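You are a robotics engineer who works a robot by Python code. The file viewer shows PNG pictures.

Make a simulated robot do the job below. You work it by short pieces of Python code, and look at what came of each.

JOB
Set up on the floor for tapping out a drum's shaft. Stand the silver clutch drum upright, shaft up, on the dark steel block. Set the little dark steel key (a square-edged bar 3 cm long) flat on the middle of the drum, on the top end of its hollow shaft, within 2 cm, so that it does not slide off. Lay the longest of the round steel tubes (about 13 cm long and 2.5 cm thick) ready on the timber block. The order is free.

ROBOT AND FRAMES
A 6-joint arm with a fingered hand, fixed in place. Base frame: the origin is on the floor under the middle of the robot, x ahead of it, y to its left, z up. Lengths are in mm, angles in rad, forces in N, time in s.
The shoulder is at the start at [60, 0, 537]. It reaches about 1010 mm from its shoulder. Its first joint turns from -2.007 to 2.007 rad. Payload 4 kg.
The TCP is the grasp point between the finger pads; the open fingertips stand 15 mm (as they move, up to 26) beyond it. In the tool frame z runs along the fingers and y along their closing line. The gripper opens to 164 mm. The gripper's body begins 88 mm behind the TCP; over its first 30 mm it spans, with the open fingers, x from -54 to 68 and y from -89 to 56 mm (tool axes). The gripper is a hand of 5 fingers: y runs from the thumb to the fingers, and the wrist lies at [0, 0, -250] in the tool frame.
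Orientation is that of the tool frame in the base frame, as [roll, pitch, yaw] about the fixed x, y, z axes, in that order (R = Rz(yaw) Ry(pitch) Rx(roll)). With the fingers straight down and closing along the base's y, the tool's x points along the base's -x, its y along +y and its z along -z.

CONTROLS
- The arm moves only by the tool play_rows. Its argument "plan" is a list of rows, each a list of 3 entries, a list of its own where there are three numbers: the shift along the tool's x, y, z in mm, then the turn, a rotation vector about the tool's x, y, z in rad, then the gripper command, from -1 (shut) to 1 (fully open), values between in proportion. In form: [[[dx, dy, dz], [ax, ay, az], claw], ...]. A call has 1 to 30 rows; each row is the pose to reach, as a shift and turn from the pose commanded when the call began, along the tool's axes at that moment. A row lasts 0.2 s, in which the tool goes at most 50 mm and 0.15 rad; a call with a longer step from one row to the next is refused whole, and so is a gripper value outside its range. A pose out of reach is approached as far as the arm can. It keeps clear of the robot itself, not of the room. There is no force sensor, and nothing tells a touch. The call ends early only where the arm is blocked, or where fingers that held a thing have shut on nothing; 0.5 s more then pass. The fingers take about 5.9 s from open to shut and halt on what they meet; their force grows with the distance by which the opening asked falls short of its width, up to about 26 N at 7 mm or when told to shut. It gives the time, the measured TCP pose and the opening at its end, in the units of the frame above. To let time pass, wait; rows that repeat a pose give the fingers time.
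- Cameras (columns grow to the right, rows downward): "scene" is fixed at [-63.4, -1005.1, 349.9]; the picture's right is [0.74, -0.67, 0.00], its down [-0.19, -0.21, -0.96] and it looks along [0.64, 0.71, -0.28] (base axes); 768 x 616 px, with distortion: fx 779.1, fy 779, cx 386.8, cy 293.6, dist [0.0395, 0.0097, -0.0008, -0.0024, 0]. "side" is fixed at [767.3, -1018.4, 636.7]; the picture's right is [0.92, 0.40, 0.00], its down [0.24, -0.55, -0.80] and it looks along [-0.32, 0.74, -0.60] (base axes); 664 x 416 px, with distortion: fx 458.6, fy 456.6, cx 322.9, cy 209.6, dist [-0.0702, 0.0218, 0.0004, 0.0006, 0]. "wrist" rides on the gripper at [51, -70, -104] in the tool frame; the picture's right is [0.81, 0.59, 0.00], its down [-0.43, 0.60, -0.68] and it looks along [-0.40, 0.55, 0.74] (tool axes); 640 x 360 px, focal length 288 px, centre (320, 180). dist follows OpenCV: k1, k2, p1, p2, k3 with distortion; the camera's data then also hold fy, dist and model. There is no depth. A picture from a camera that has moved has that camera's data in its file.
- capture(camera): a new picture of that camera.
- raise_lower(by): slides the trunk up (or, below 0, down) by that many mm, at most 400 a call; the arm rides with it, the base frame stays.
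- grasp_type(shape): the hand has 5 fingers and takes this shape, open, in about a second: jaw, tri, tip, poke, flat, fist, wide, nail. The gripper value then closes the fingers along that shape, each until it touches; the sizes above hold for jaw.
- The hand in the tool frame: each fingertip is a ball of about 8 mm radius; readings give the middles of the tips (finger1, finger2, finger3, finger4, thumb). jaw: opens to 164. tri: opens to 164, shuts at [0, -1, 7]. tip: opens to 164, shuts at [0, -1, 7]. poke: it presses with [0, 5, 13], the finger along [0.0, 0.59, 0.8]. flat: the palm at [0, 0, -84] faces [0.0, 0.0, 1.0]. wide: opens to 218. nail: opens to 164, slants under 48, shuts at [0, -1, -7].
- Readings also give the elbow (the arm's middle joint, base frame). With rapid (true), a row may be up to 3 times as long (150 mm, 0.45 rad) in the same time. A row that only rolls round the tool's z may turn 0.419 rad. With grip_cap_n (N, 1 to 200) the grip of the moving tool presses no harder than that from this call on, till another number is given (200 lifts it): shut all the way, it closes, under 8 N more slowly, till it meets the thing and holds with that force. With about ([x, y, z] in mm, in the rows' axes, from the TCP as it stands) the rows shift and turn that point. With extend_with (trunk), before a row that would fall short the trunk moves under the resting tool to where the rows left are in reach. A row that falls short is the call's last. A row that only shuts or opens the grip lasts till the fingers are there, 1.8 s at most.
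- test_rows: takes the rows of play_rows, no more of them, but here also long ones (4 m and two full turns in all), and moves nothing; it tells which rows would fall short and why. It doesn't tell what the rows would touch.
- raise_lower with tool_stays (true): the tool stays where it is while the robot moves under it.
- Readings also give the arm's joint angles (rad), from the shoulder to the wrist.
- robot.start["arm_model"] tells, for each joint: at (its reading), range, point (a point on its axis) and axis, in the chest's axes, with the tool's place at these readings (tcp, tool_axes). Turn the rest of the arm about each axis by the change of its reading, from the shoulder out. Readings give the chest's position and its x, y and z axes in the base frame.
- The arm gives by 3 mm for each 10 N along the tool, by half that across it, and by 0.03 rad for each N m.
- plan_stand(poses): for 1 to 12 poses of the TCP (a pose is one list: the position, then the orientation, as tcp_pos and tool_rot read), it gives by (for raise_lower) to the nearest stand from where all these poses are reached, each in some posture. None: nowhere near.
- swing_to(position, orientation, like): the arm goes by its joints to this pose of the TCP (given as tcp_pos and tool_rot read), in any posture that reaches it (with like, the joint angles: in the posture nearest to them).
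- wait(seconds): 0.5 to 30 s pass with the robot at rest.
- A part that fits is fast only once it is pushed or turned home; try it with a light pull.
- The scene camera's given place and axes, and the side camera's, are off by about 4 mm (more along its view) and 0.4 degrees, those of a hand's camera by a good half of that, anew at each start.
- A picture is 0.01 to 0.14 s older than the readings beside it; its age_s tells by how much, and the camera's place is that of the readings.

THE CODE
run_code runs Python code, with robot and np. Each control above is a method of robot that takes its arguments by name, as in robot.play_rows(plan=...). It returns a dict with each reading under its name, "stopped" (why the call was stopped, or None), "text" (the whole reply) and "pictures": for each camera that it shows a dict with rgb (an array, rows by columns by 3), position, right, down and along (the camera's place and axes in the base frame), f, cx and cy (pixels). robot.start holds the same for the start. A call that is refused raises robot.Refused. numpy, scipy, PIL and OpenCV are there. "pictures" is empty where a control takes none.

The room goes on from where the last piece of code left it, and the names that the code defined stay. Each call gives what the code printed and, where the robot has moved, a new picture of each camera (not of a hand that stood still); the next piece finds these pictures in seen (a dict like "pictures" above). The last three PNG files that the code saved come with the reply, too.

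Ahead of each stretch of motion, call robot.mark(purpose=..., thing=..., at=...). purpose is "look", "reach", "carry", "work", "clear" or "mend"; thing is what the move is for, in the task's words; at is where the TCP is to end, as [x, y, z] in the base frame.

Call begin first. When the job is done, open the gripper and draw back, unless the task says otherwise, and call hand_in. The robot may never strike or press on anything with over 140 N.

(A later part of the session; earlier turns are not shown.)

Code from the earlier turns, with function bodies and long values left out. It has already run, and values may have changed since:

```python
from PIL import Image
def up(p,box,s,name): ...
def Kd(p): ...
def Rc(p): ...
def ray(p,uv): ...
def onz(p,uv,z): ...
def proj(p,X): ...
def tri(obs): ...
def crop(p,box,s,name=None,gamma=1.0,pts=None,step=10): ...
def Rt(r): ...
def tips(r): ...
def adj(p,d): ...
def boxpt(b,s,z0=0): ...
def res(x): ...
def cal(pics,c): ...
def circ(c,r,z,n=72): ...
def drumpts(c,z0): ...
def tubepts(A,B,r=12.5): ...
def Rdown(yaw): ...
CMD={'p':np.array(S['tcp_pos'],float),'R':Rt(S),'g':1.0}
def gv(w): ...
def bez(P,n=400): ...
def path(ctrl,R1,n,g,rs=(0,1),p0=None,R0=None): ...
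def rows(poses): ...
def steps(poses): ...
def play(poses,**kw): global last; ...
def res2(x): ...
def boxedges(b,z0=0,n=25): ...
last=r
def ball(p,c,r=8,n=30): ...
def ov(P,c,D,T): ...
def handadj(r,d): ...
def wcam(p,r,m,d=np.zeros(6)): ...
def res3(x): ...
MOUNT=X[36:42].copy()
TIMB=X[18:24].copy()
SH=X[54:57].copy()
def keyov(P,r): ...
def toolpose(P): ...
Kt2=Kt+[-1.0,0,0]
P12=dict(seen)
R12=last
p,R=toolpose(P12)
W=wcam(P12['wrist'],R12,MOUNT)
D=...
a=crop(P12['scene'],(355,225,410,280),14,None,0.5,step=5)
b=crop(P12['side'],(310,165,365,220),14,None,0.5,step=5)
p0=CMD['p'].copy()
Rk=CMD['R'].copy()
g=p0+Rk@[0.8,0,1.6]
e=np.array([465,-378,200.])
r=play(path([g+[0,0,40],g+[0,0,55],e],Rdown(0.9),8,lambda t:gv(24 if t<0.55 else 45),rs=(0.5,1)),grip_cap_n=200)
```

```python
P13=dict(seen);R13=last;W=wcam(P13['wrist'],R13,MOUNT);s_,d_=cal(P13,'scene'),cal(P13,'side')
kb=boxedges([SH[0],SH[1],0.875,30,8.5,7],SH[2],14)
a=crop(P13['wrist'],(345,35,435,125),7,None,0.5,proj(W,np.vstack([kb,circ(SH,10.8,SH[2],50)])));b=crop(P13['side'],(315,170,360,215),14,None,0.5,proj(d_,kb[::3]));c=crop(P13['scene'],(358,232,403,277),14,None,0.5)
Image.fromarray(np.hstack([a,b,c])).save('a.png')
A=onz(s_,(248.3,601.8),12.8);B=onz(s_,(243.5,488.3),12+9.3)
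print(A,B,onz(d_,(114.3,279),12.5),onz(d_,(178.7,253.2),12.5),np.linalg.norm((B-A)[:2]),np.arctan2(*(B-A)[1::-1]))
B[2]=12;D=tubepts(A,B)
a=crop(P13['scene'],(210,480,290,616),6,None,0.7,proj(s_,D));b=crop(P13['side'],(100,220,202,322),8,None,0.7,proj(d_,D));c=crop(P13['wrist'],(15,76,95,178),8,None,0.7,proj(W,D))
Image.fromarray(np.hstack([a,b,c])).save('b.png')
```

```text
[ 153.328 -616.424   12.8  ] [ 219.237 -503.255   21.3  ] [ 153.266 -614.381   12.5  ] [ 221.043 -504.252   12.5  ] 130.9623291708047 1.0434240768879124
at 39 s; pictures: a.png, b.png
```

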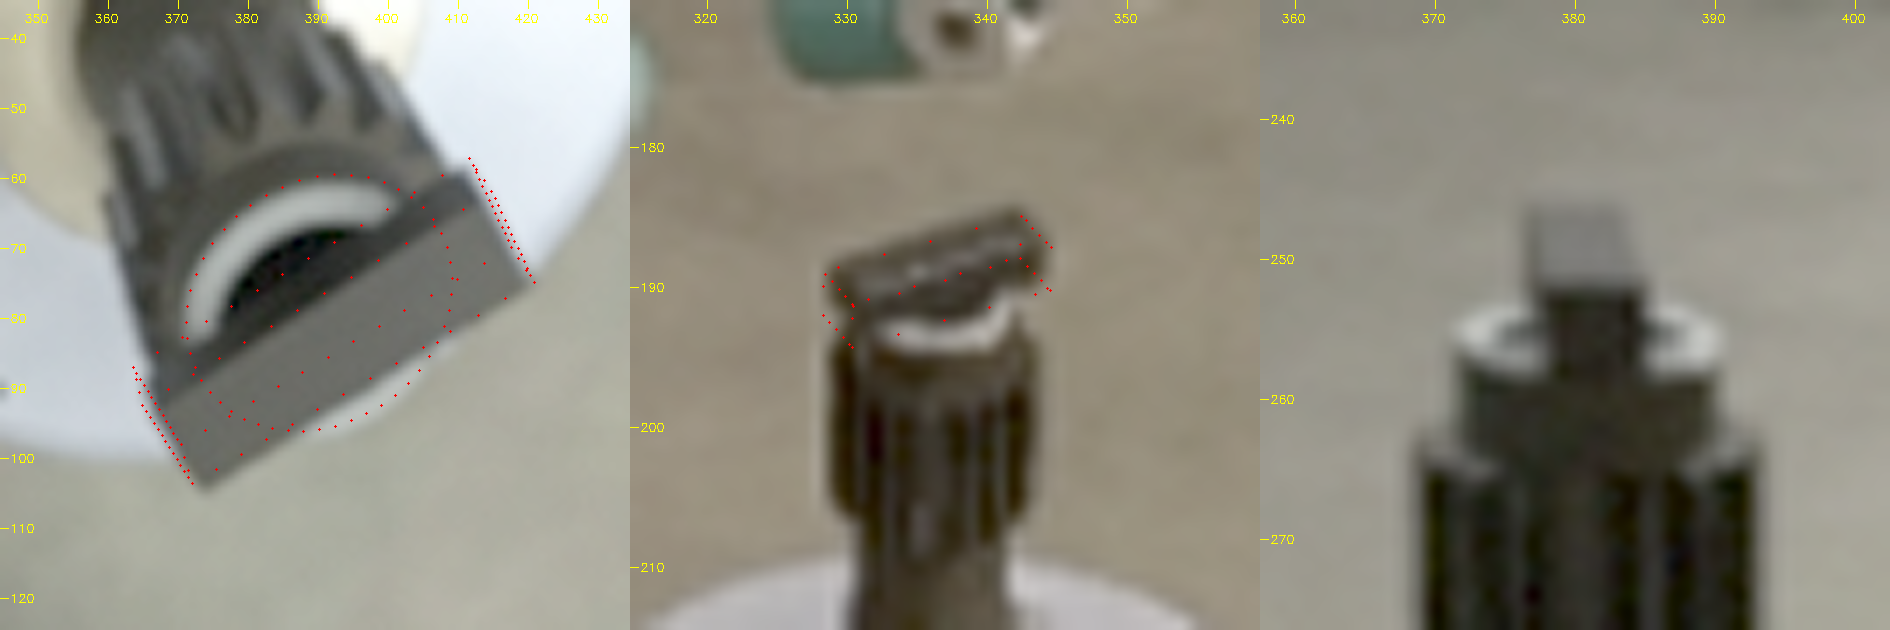

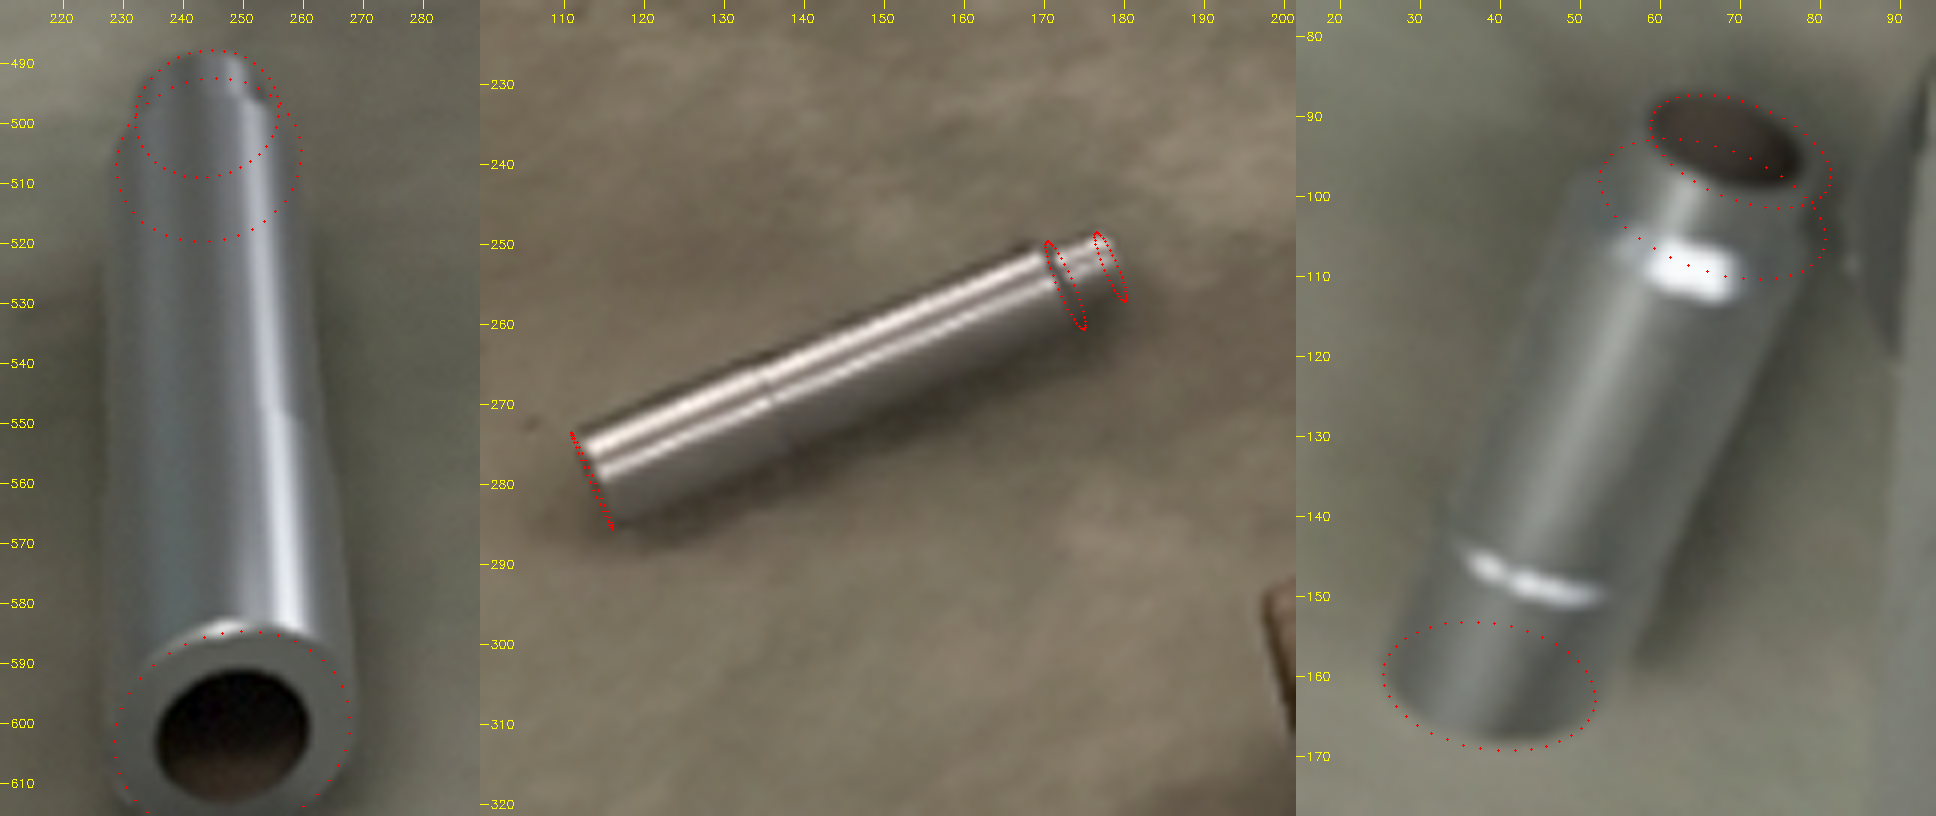

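```python
u=(B-A);u[2]=0;u/=np.linalg.norm(u);TY=float(np.arctan2(u[1],u[0]));TC=A+61*u
Rtb=Rdown(TY);gT=TC+Rtb@[0,0.8,0];gT[2]=16.0
robot.mark(purpose='reach',thing='longest round steel tube',at=gT.tolist())
r=robot.grasp_type(shape='tri');print(r['fingertips'])
h=gT+[0,0,36]
ps=path([[300,-490,205],h+[0,0,130],h+[0,0,70],h],Rtb,21,gv(50))
print(steps(ps));r=play(ps)
```

```text
[[112.6, -36.4, -10.7], [51.6, 71.6, 7.0], [-51.9, 72.4, 6.8], [-111.7, -35.8, -11.1], [0.2, -87.8, 7.4]]
(np.float64(30.04903872425027), 0.010236833476180783)
t: 44.6
tcp_pos: [183.9, -564.7, 51.8]
tool_rot: [-3.139, -0.003, 1.048]
grip_width: 49.4
shape: tri
fingertips: [[112.3, -35.9, -10.0], [20.4, 26.4, 6.7], [-18.9, 26.0, 6.9], [-113.4, -35.8, -11.3], [0.1, -32.7, 5.7]]
joint angles: [1.356, 1.187, 0.0, 1.428, 0.003, 0.529, -0.834]
elbow: [132.0, -332.6, 633.1]
joints allow a turn about the tool's z of: [3.84, -2.094]
trunk travel left (down, up): [-65.0, 925.0]
chest position: [0.9, -1.6, 535.5]
chest axes: [[1.0, 0.0, -0.0002], [0.0, 1.0, 0.0016], [0.0002, -0.0016, 1.0]]
cmd [ 184.719 -564.114   52.   ]
at 45 s; pictures: scene, wrist, side
```

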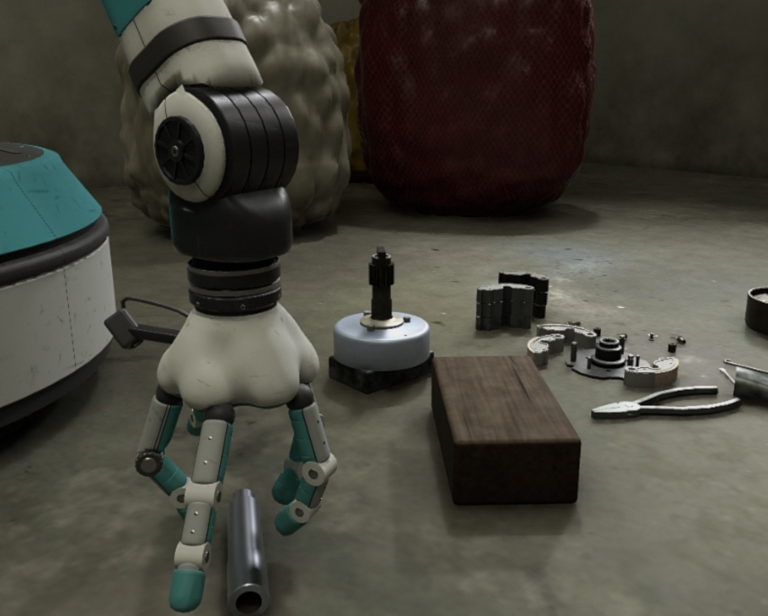

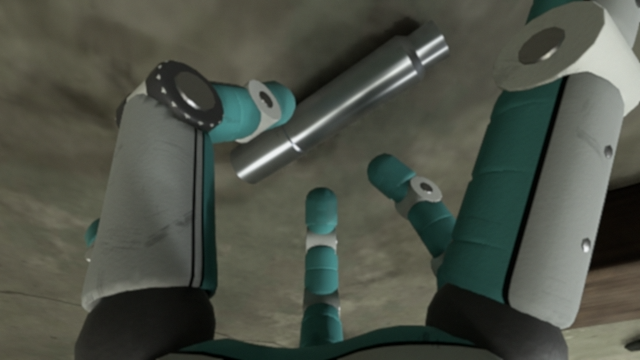

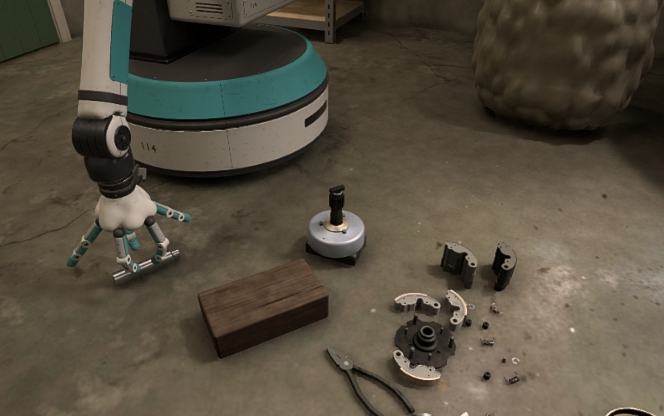

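```python
P14=dict(seen);R14=last;W=wcam(P14['wrist'],R14,MOUNT);p,R=toolpose(P14)
print(p,'tube in tool',R.T@(A-p),R.T@(B-p))
T=np.array(R14['fingertips'])@R.T+p
crop(P14['wrist'],(210,0,470,240),5,'a.png',0.6,proj(W,np.vstack([tubepts(A,B)]+[ball(W,t) for t in T[[1,2,4]]])),step=20)
a=crop(P14['scene'],(150,450,340,616),5,None,0.7,ov(P14,'scene',tubepts(A,B),T));b=crop(P14['side'],(50,170,216,336),5,None,0.7,ov(P14,'side',tubepts(A,B),T))
Image.fromarray(np.hstack([a,b])).save('b.png')
```

```text
[ 183.353 -565.414   51.283] tube in tool [-59.268  -0.449  38.357] [71.692  0.084 39.427]
at 45 s; pictures: a.png, b.png
```

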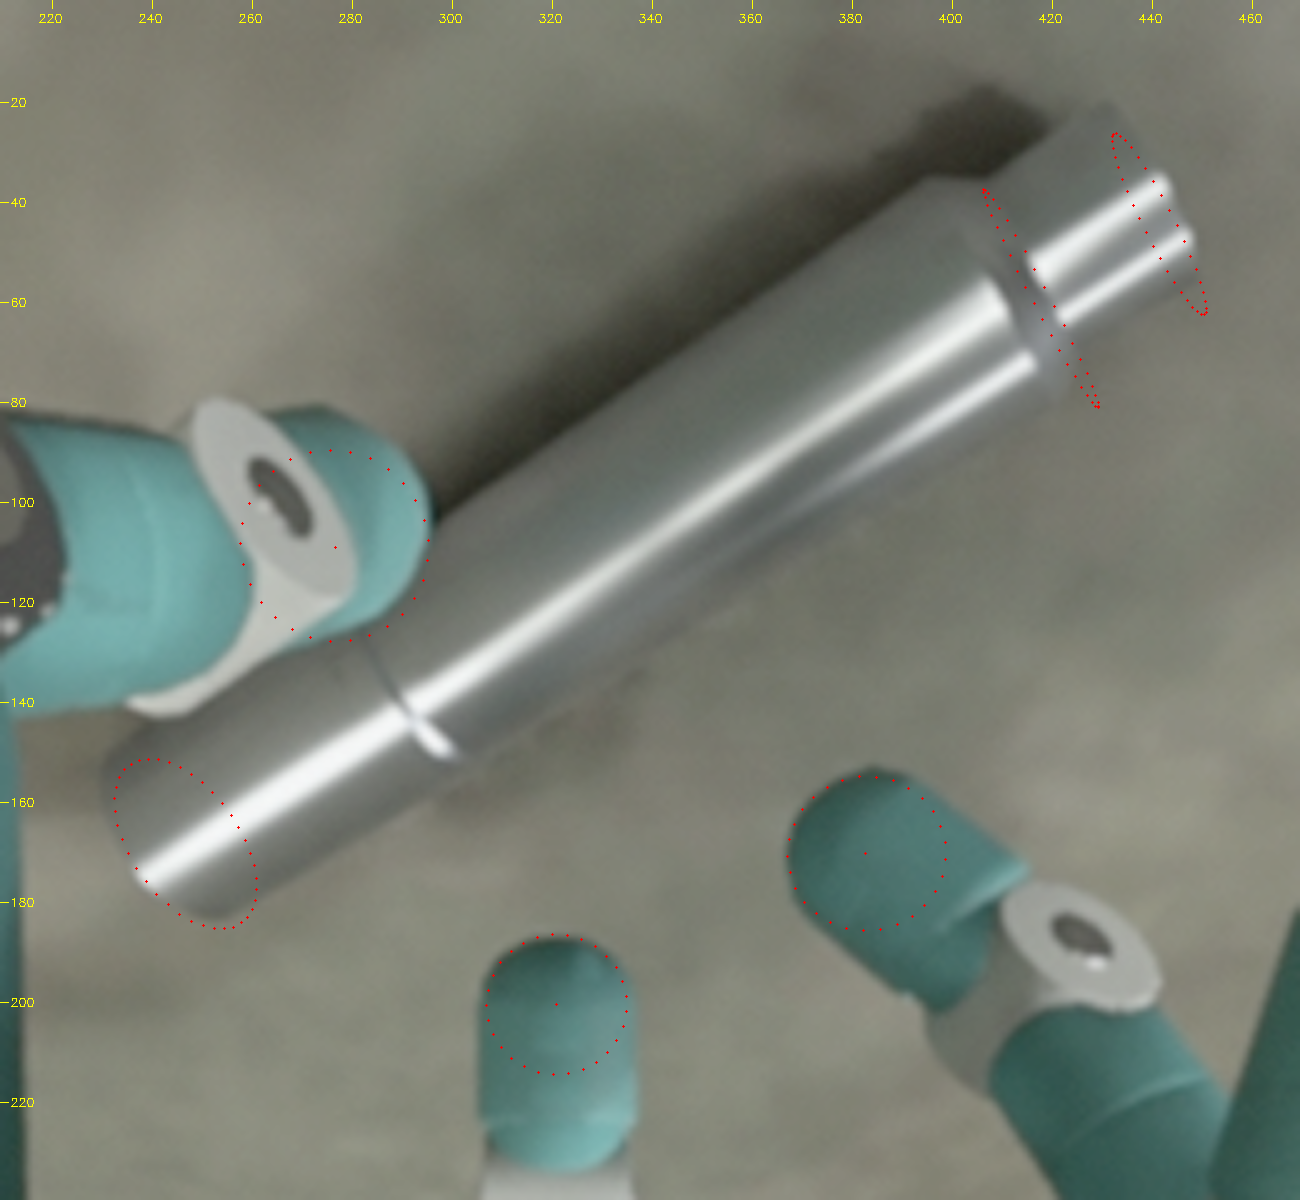

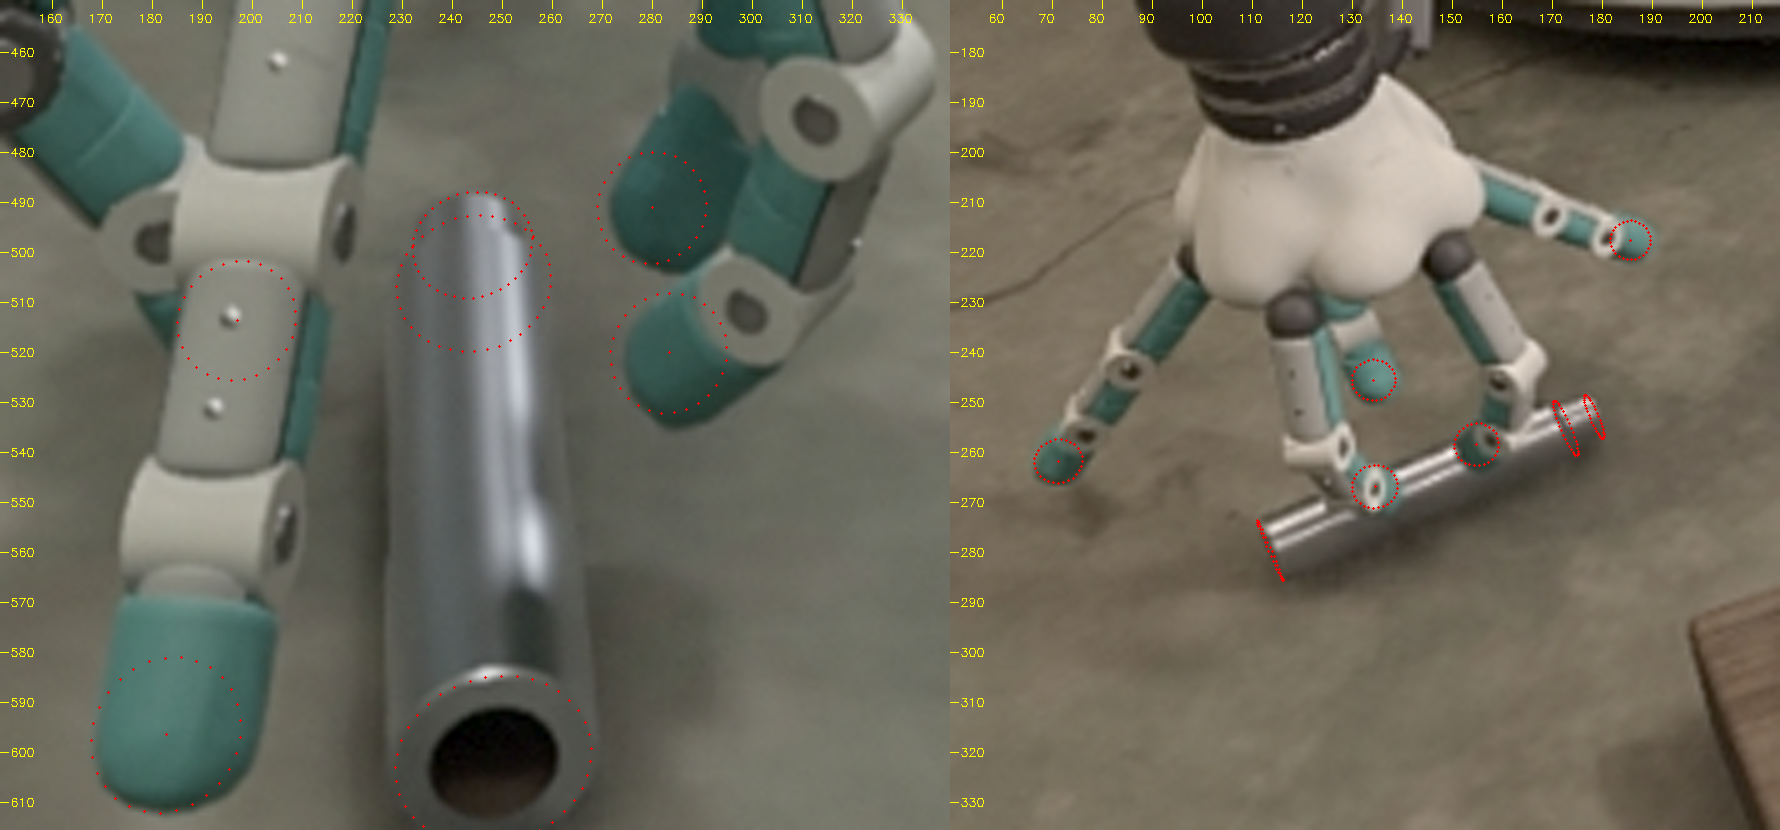

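```python
g=CMD['p'].copy();g[2]=17.2
robot.mark(purpose='reach',thing='longest round steel tube',at=g.tolist())
r=play(path([g],CMD['R'],6,lambda t:gv(50-7*t))+[(g,CMD['R'],-1.0)])
```

```text
t: 48.4
tcp_pos: [185.3, -564.3, 18.0]
tool_rot: [-3.141, -0.003, 1.048]
grip_width: 24.4
shape: tri
fingertips: [[95.0, -31.2, 2.4], [7.2, 13.1, 4.8], [-6.7, 14.2, 3.4], [-90.7, -29.6, 3.7], [-0.7, -19.4, 5.5]]
joint angles: [1.354, 1.272, 0.0, 1.367, 0.003, 0.504, -0.833]
elbow: [134.2, -341.2, 602.5]
joints allow a turn about the tool's z of: [3.84, -2.094]
trunk travel left (down, up): [-65.0, 925.0]
chest position: [1.0, -1.7, 535.5]
chest axes: [[1.0, 0.0, -0.0003], [0.0, 1.0, 0.0019], [0.0003, -0.0019, 1.0]]
cmd [ 184.719 -564.114   17.2  ]
at 48 s; pictures: scene, wrist, side
```

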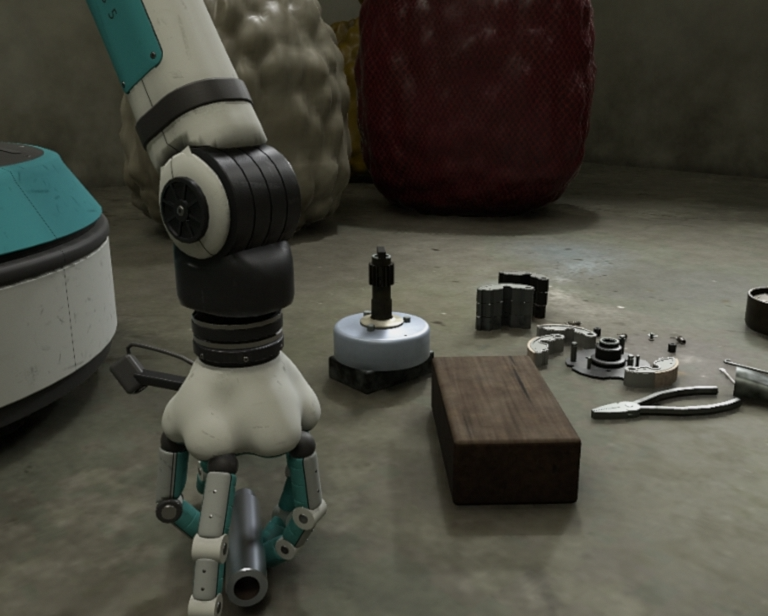

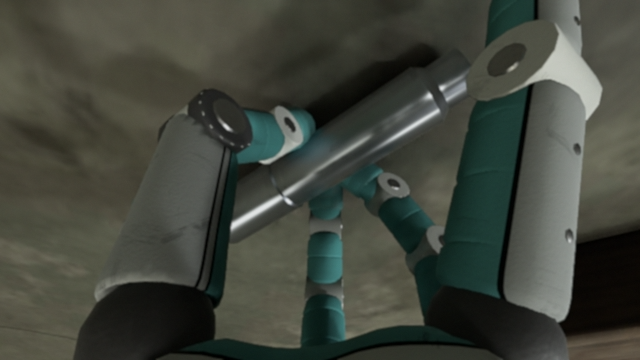

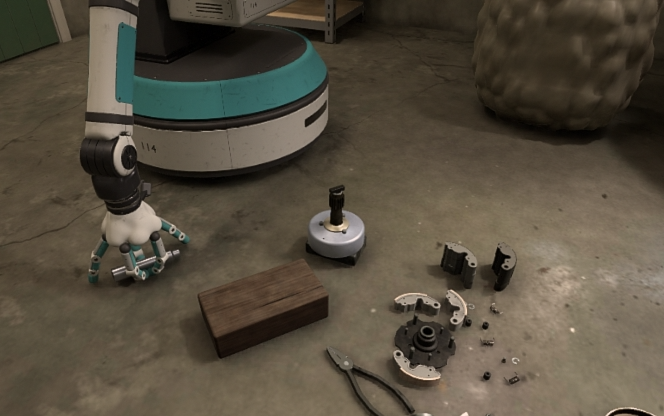

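```python
P15=dict(seen);R15=last;W=wcam(P15['wrist'],R15,MOUNT);p,R=toolpose(P15)
print(p)
T=np.array(R15['fingertips'])@R.T+p
crop(P15['wrist'],(210,30,490,260),5,'a.png',0.6,proj(W,np.vstack([tubepts(A,B)]+[ball(W,t) for t in T[[1,2,4]]])),step=20)
a=crop(P15['scene'],(150,450,340,616),5,None,0.6,ov(P15,'scene',tubepts(A,B),T));b=crop(P15['side'],(95,215,198,298),10,None,0.7,ov(P15,'side',tubepts(A,B),T))
Image.fromarray(np.hstack([a,b])).save('b.png')
```

```text
[ 185.483 -564.028   16.047]
at 48 s; pictures: a.png, b.png
```

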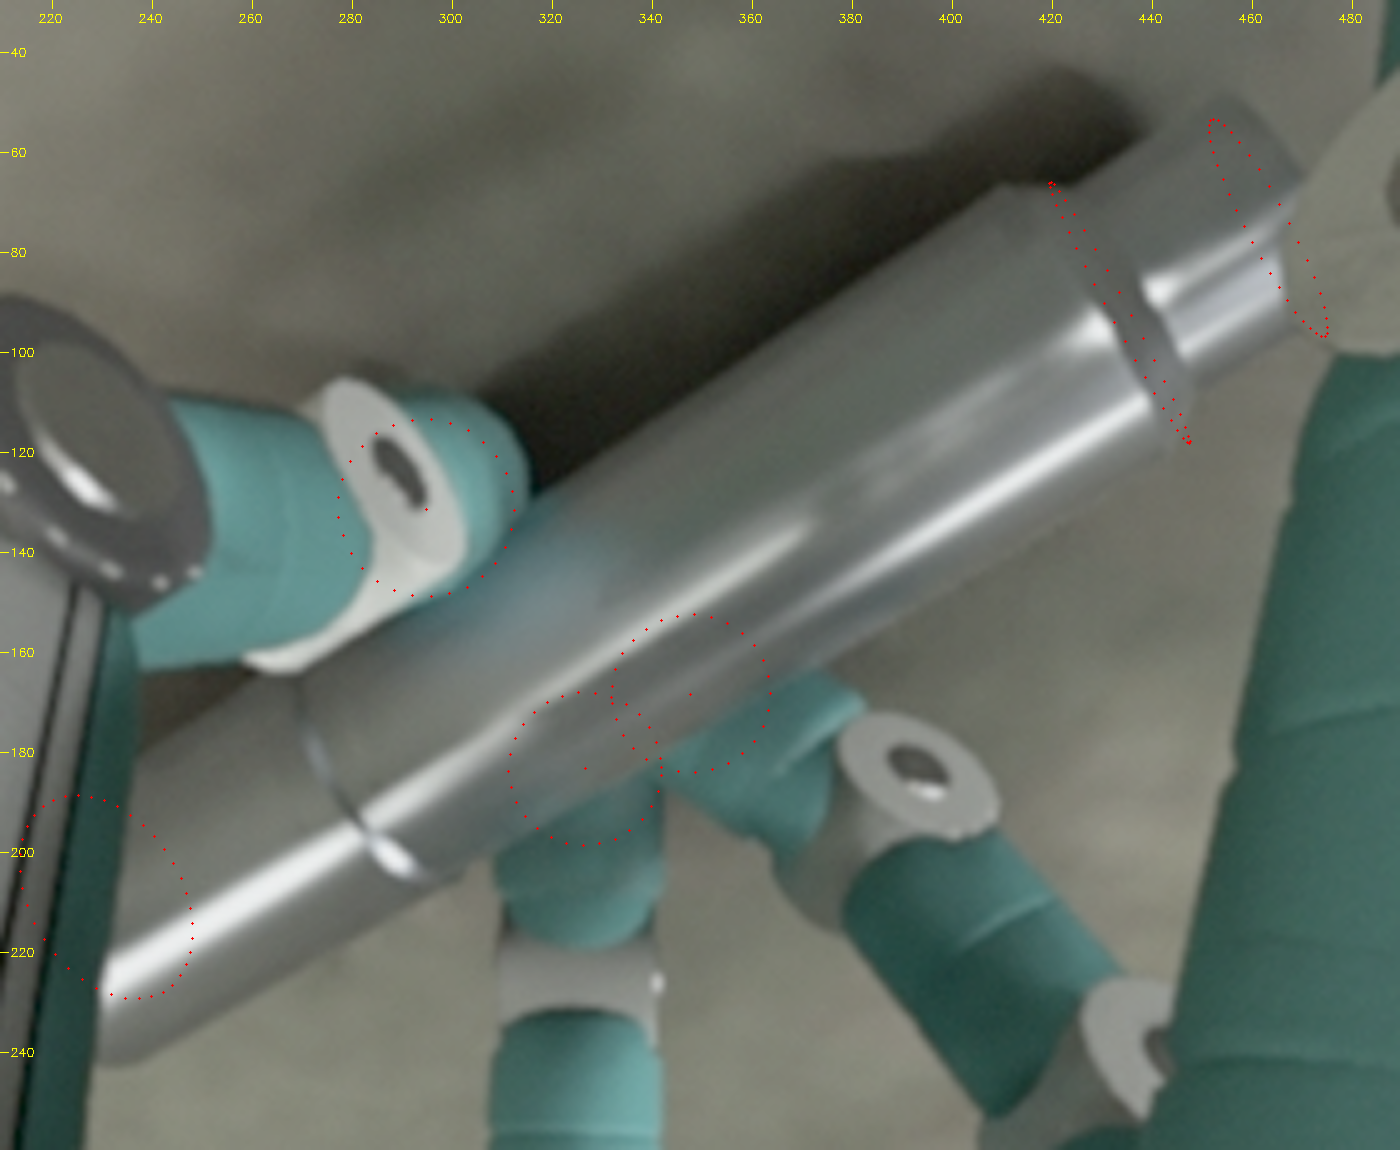

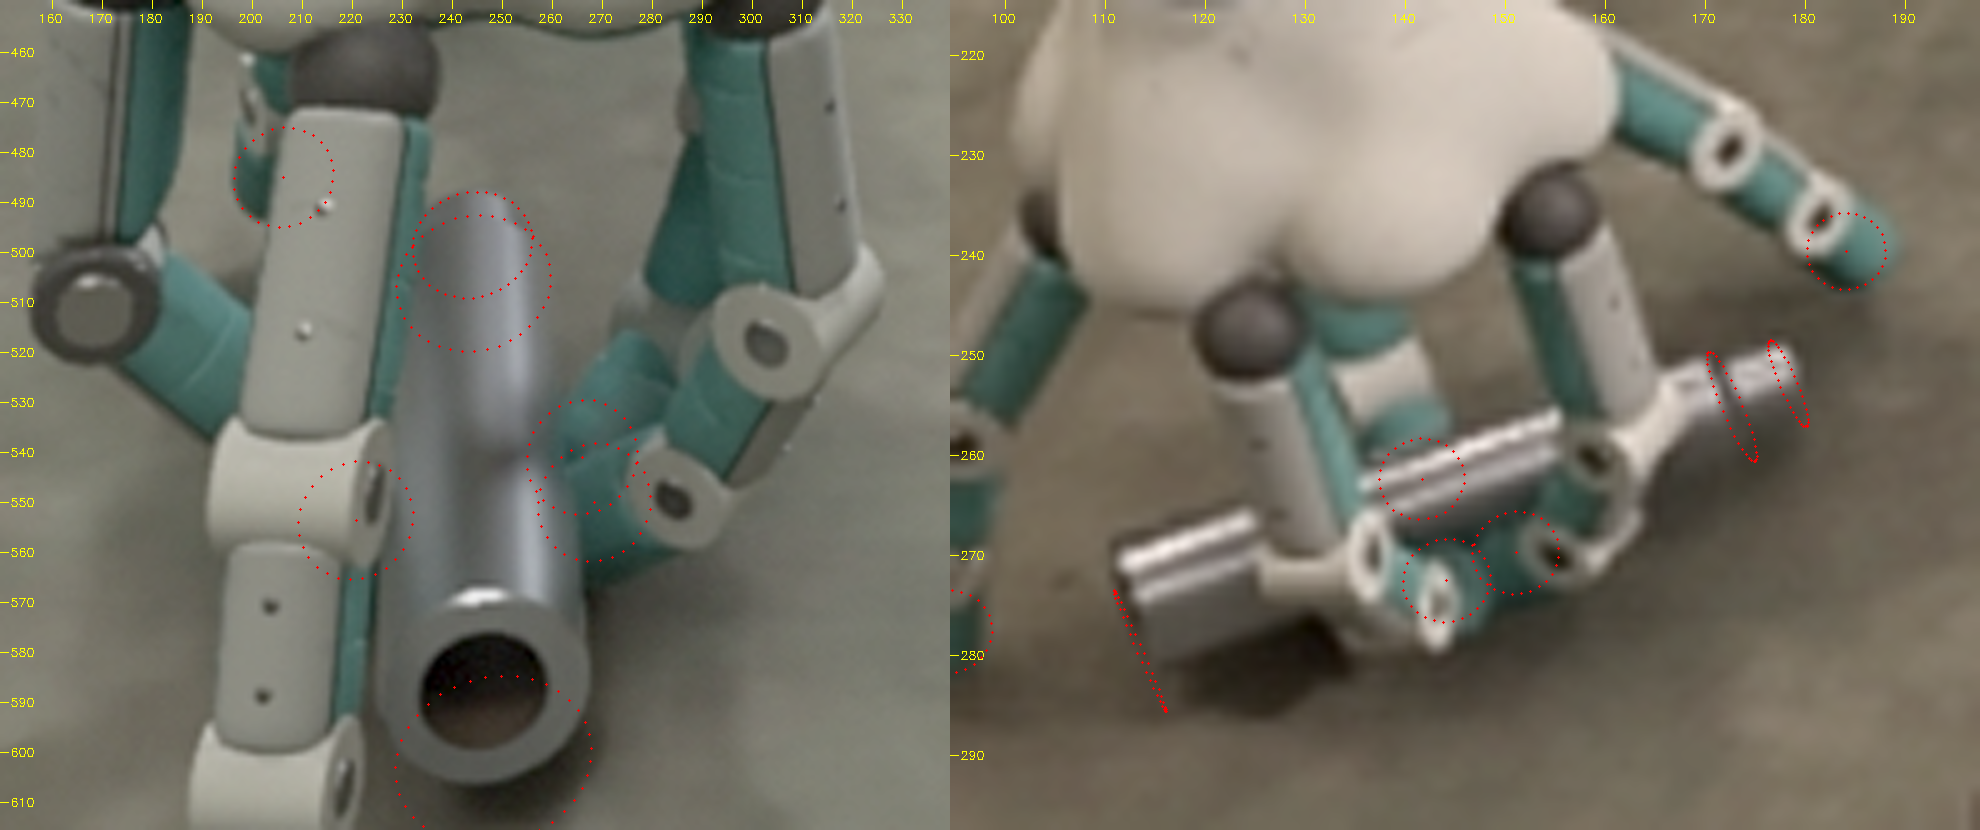

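```python
robot.mark(purpose='carry',thing='longest round steel tube',at=[float(TIMB[0]),float(TIMB[1]),float(TIMB[5]+15)])
p0=CMD['p'].copy()
r=play(path([p0+[0,0,25],p0+[6,0,45]],CMD['R'],7,-1.0))
```

```text
t: 50.9
tcp_pos: [191.4, -563.0, 64.1]
tool_rot: [-3.139, -0.003, 1.048]
grip_width: 24.4
shape: tri
fingertips: [[95.2, -30.9, 3.1], [8.6, 12.7, 4.9], [-8.8, 13.4, 5.2], [-89.2, -29.5, 4.8], [-0.7, -19.4, 5.5]]
joint angles: [1.342, 1.161, 0.0, 1.445, 0.003, 0.538, -0.822]
elbow: [138.7, -330.0, 639.7]
joints allow a turn about the tool's z of: [3.84, -2.094]
trunk travel left (down, up): [-65.0, 925.0]
chest position: [1.0, -1.7, 535.5]
chest axes: [[1.0, 0.0, -0.0003], [0.0, 1.0, 0.0019], [0.0003, -0.0019, 1.0]]
cmd [ 190.719 -564.114   62.2  ]
at 51 s; pictures: scene, wrist, side
```

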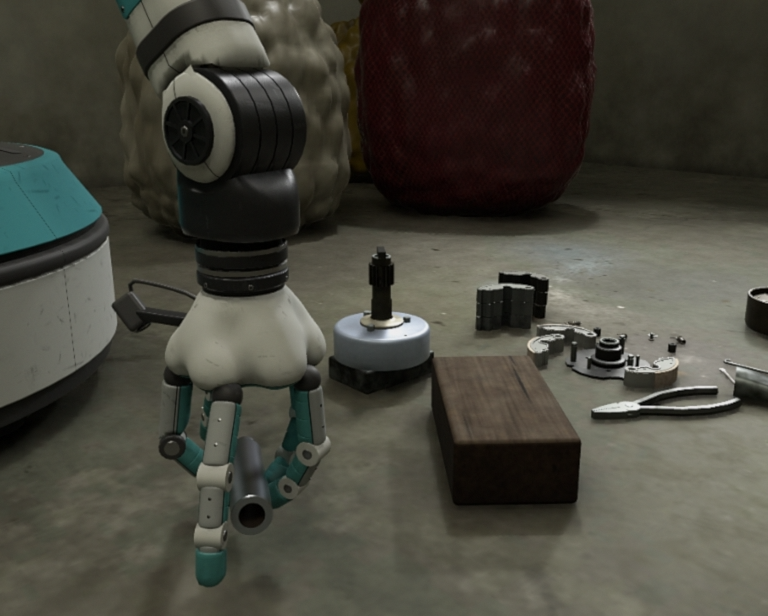

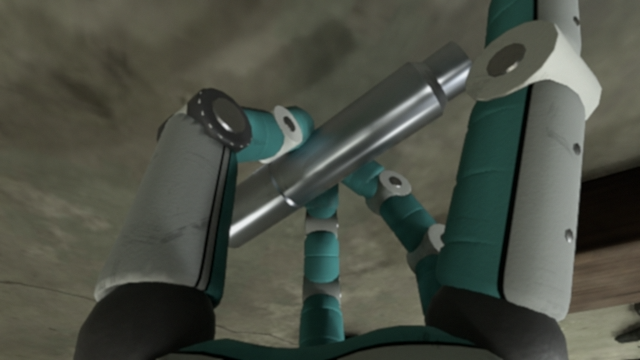

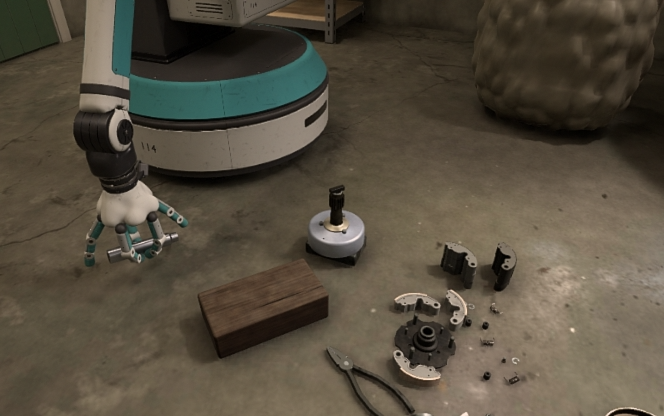

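```python
P16=dict(seen);R16=last
c=robot.capture(camera='wrist')['pictures']['wrist'];d=np.abs(c['rgb'].astype(int)-P16['wrist']['rgb']).max(2);print((d>30).sum())
a=crop(P16['scene'],(200,425,310,545),7,None,0.6);b=crop(P16['side'],(95,205,195,289),10,None,0.7)
Image.fromarray(np.hstack([a,b])).save('b.png')
```

```text
0
at 51 s; pictures: b.png
```

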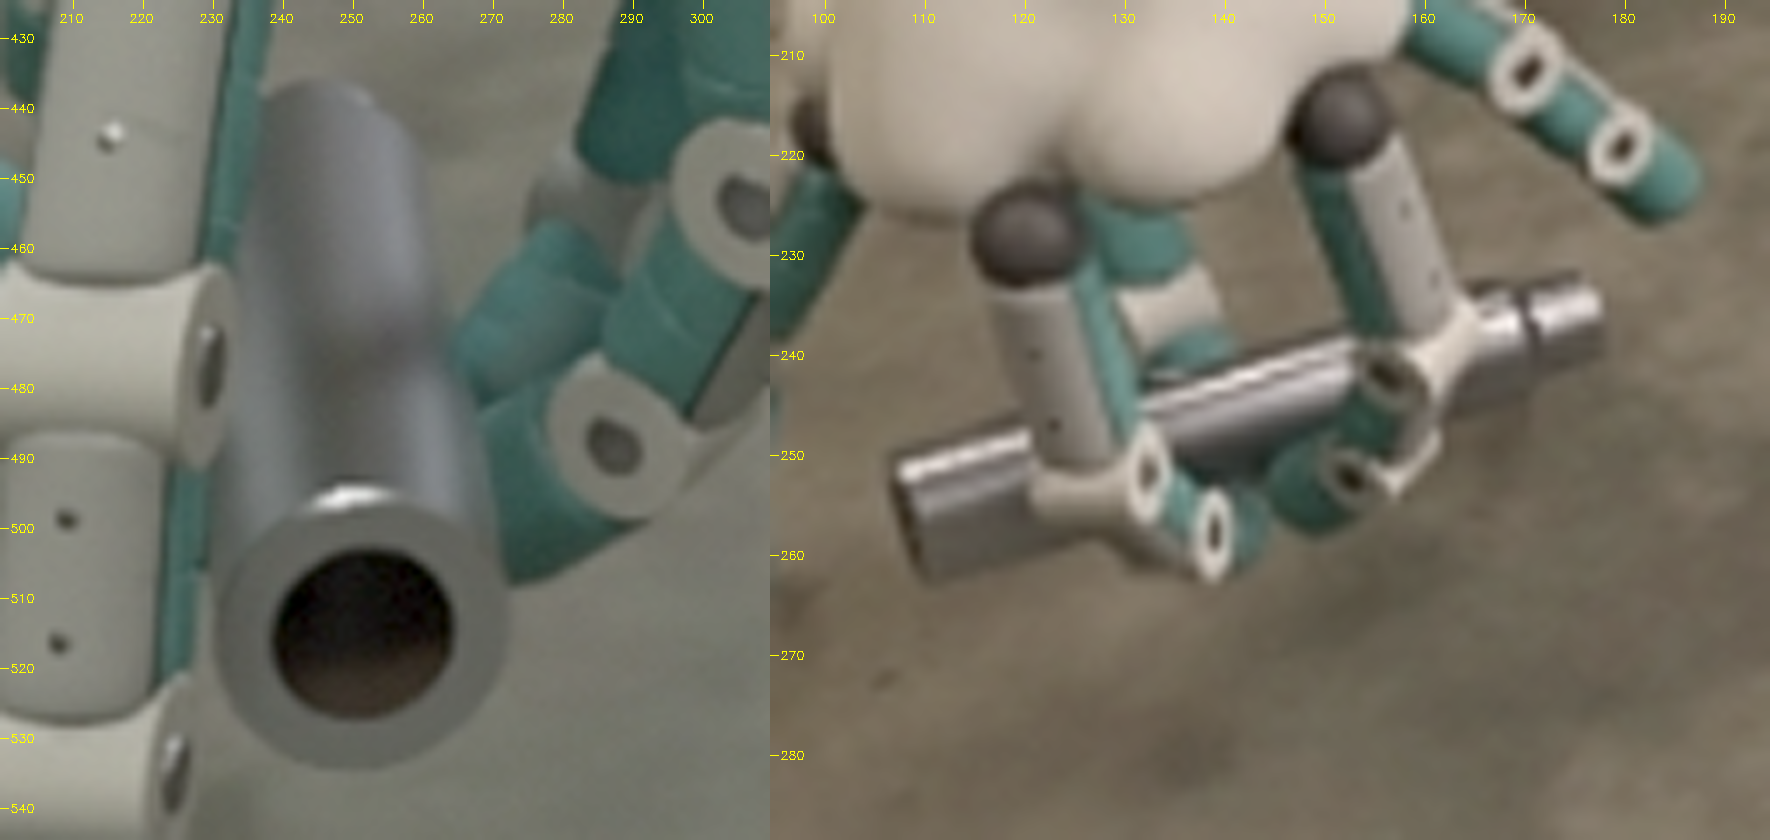

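```python
s_,d_=cal(P16,'scene'),cal(P16,'side')
A0,e0=tri([(s_,(248.3,601.8)),(d_,(114.3,279))]);B0,e1=tri([(s_,(243.5,498.7)),(d_,(178.5,253.0))])
A1,e2=tri([(s_,(251.5,514.8)),(d_,(108.5,256))]);B1,e3=tri([(s_,(246,447)),(d_,(177.2,236))])
print(A0,B0,e0,e1);print(A1,B1,e2,e3)
p,R=toolpose(P16);print(p)
At,Bt=R.T@(A1-p),R.T@(B1-p);print('in tool',At,Bt,np.linalg.norm(Bt-At),'tilt',np.arctan2((Bt-At)[2],(Bt-At)[0]),'yaw',np.arctan2((Bt-At)[1],(Bt-At)[0]))
W=wcam(P16['wrist'],R16,MOUNT)
crop(P16['wrist'],(210,30,490,260),5,'a.png',0.6,proj(W,tubepts(A1,B1)),step=20)
```

```text
[ 153.731 -615.035   12.409] [ 219.173 -502.778   11.497] [0.6265608757220692, 0.626560875722005] [0.26596105370979173, 0.265961053709877]
[ 160.21  -613.242   72.587] [ 224.718 -500.476   55.511] [0.7459710369114111, 0.7459710369114194] [0.6271868359343739, 0.6271868359343352]
[ 190.959 -564.054   62.431]
in tool [-57.962  -2.041 -10.225] [71.931 -2.564  7.02 ] 131.0338060697126 tilt 0.13199034050376182 yaw -0.0040279649715359534
at 51 s; pictures: a.png
```

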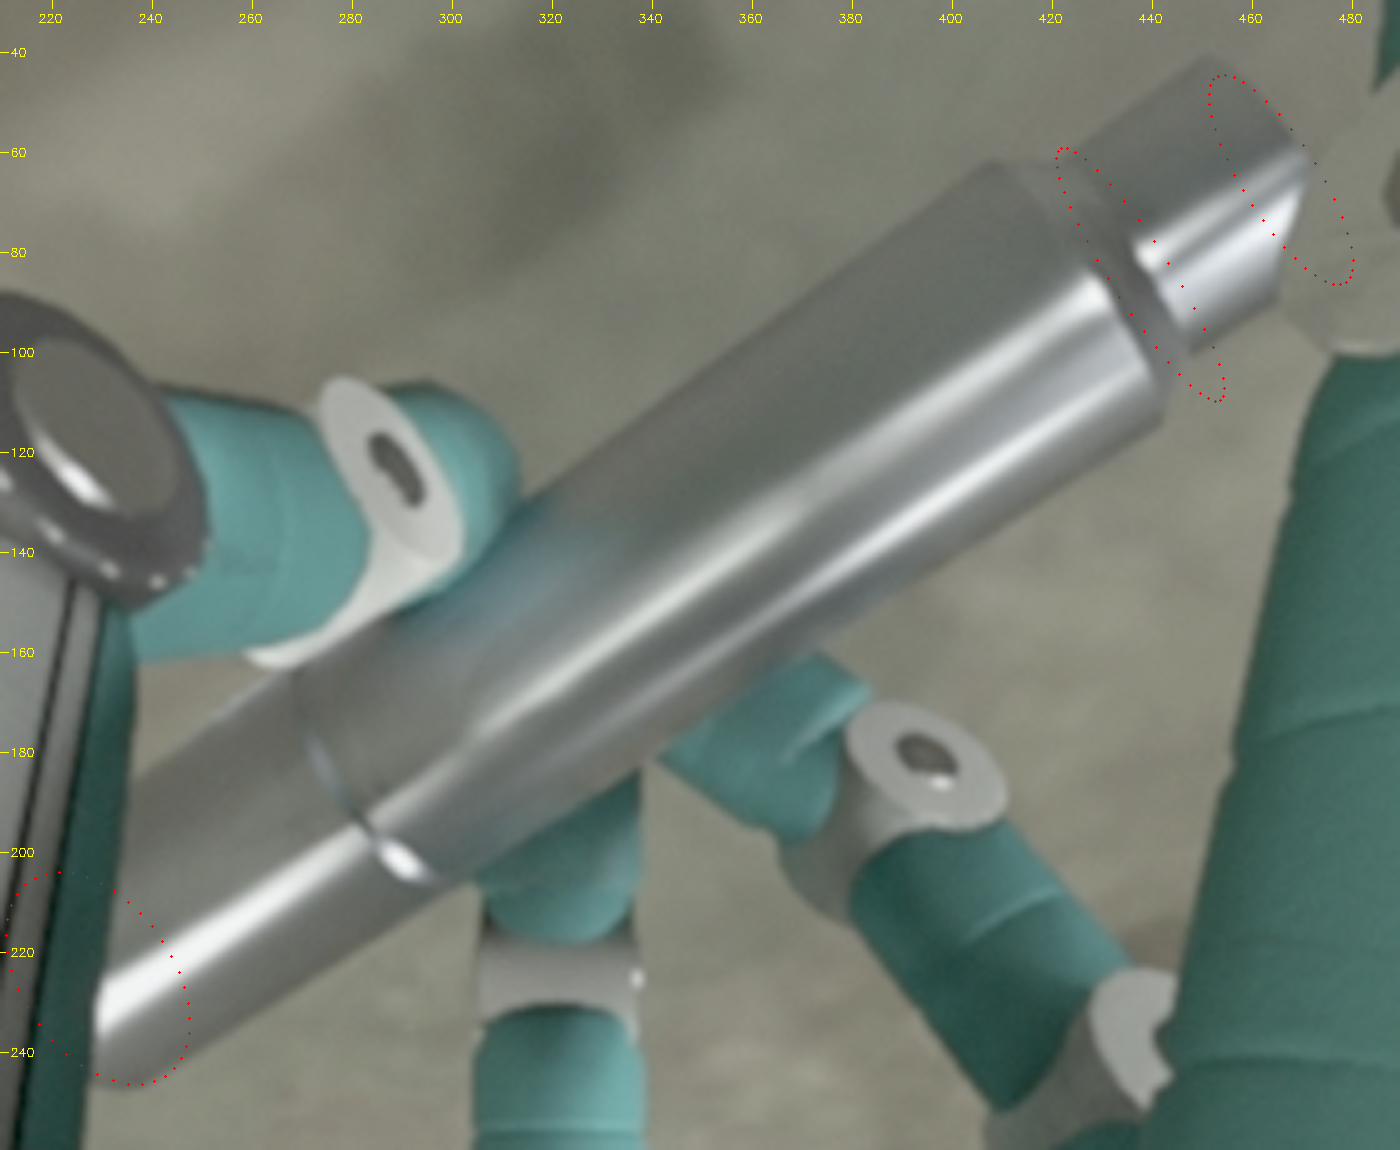

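```python
Rp=Rdown(float(TIMB[2]));gP=np.r_[TIMB[:2],TIMB[5]+14.0]-Rp@[7,-2.3,0]
p0=CMD['p'].copy();h=gP+[0,0,26]
ps=path([p0+[20,0,55],p0+[110,0,80],h+[-25,0,45],h+[0,0,25],h],Rp,18,-1.0)
print(steps(ps),np.array([p for p,_,_ in ps])[::2])
robot.mark(purpose='carry',thing='longest round steel tube',at=gP.tolist())
r=play(ps)
```

```text
(np.float64(24.8117955904899), 0.013094492450218292) [[ 191.69  -564.114   64.683]
 [ 201.976 -564.147   81.135]
 [ 228.757 -564.494  102.203]
 [ 269.526 -565.494  118.728]
 [ 317.452 -567.136  128.656]
 [ 366.279 -569.155  131.983]
 [ 410.132 -571.144  128.499]
 [ 442.    -572.555  116.803]
 [ 451.686 -572.87   100.612]]
STOPPED stopped in row 3: the held thing left the tool; the commanded pose is now the measured one
t: 51.9
tcp_pos: [199.5, -562.5, 74.8]
tool_rot: [-3.14, -0.002, 1.039]
grip_width: 0.1
shape: tri
fingertips: [[110.1, -36.7, -9.0], [9.9, 7.6, 7.2], [-10.0, 8.3, 7.2], [-109.3, -36.1, -8.8], [0.6, -2.2, 4.3]]
joint angles: [1.328, 1.133, 0.0, 1.461, 0.002, 0.55, -0.796]
elbow: [138.6, -323.1, 651.3]
joints allow a turn about the tool's z of: [3.665, -2.094]
trunk travel left (down, up): [-65.0, 925.0]
chest position: [1.0, -1.6, 535.5]
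chest axes: [[1.0, 0.0, -0.0003], [0.0, 1.0, 0.0016], [0.0003, -0.0016, 1.0]]
stopped in row 3: the held thing left the tool; the commanded pose is now the measured one
cmd [ 199.5 -562.5   74.8]
at 52 s; pictures: scene, wrist, side
```

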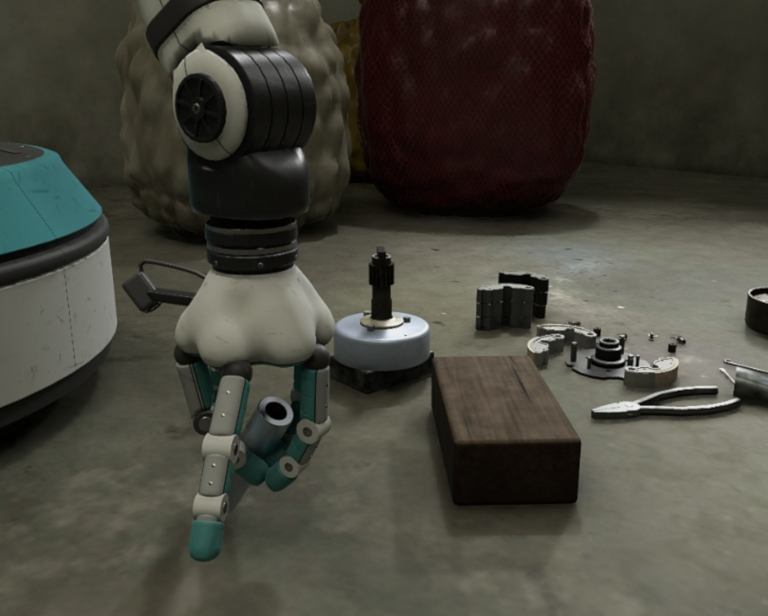

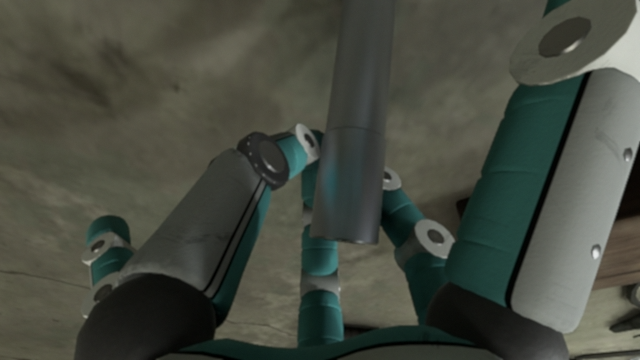

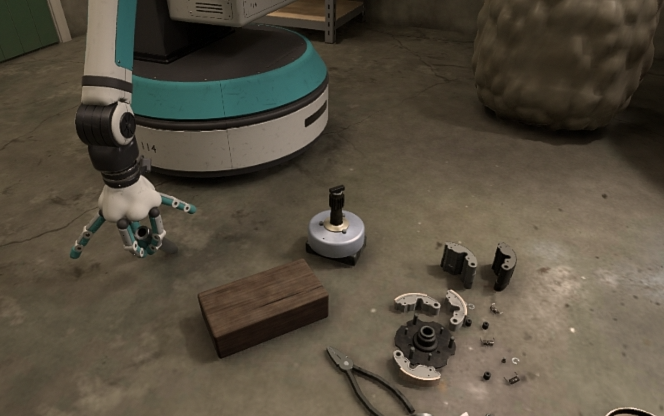

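```python
P17=dict(seen);R17=last
a=crop(P17['scene'],(160,340,350,580),4,None,0.5,step=20);b=crop(P17['side'],(90,185,210,281),10,None,0.6)
Image.fromarray(np.hstack([a,b])).save('b.png')
crop(P17['wrist'],(220,0,480,280),4,'a.png',0.6,step=20)
c=robot.capture(camera='wrist')['pictures']['wrist'];d=np.abs(c['rgb'].astype(int)-P17['wrist']['rgb']).max(2);print((d>30).sum())
```

```text
0
at 52 s; pictures: b.png, a.png
```

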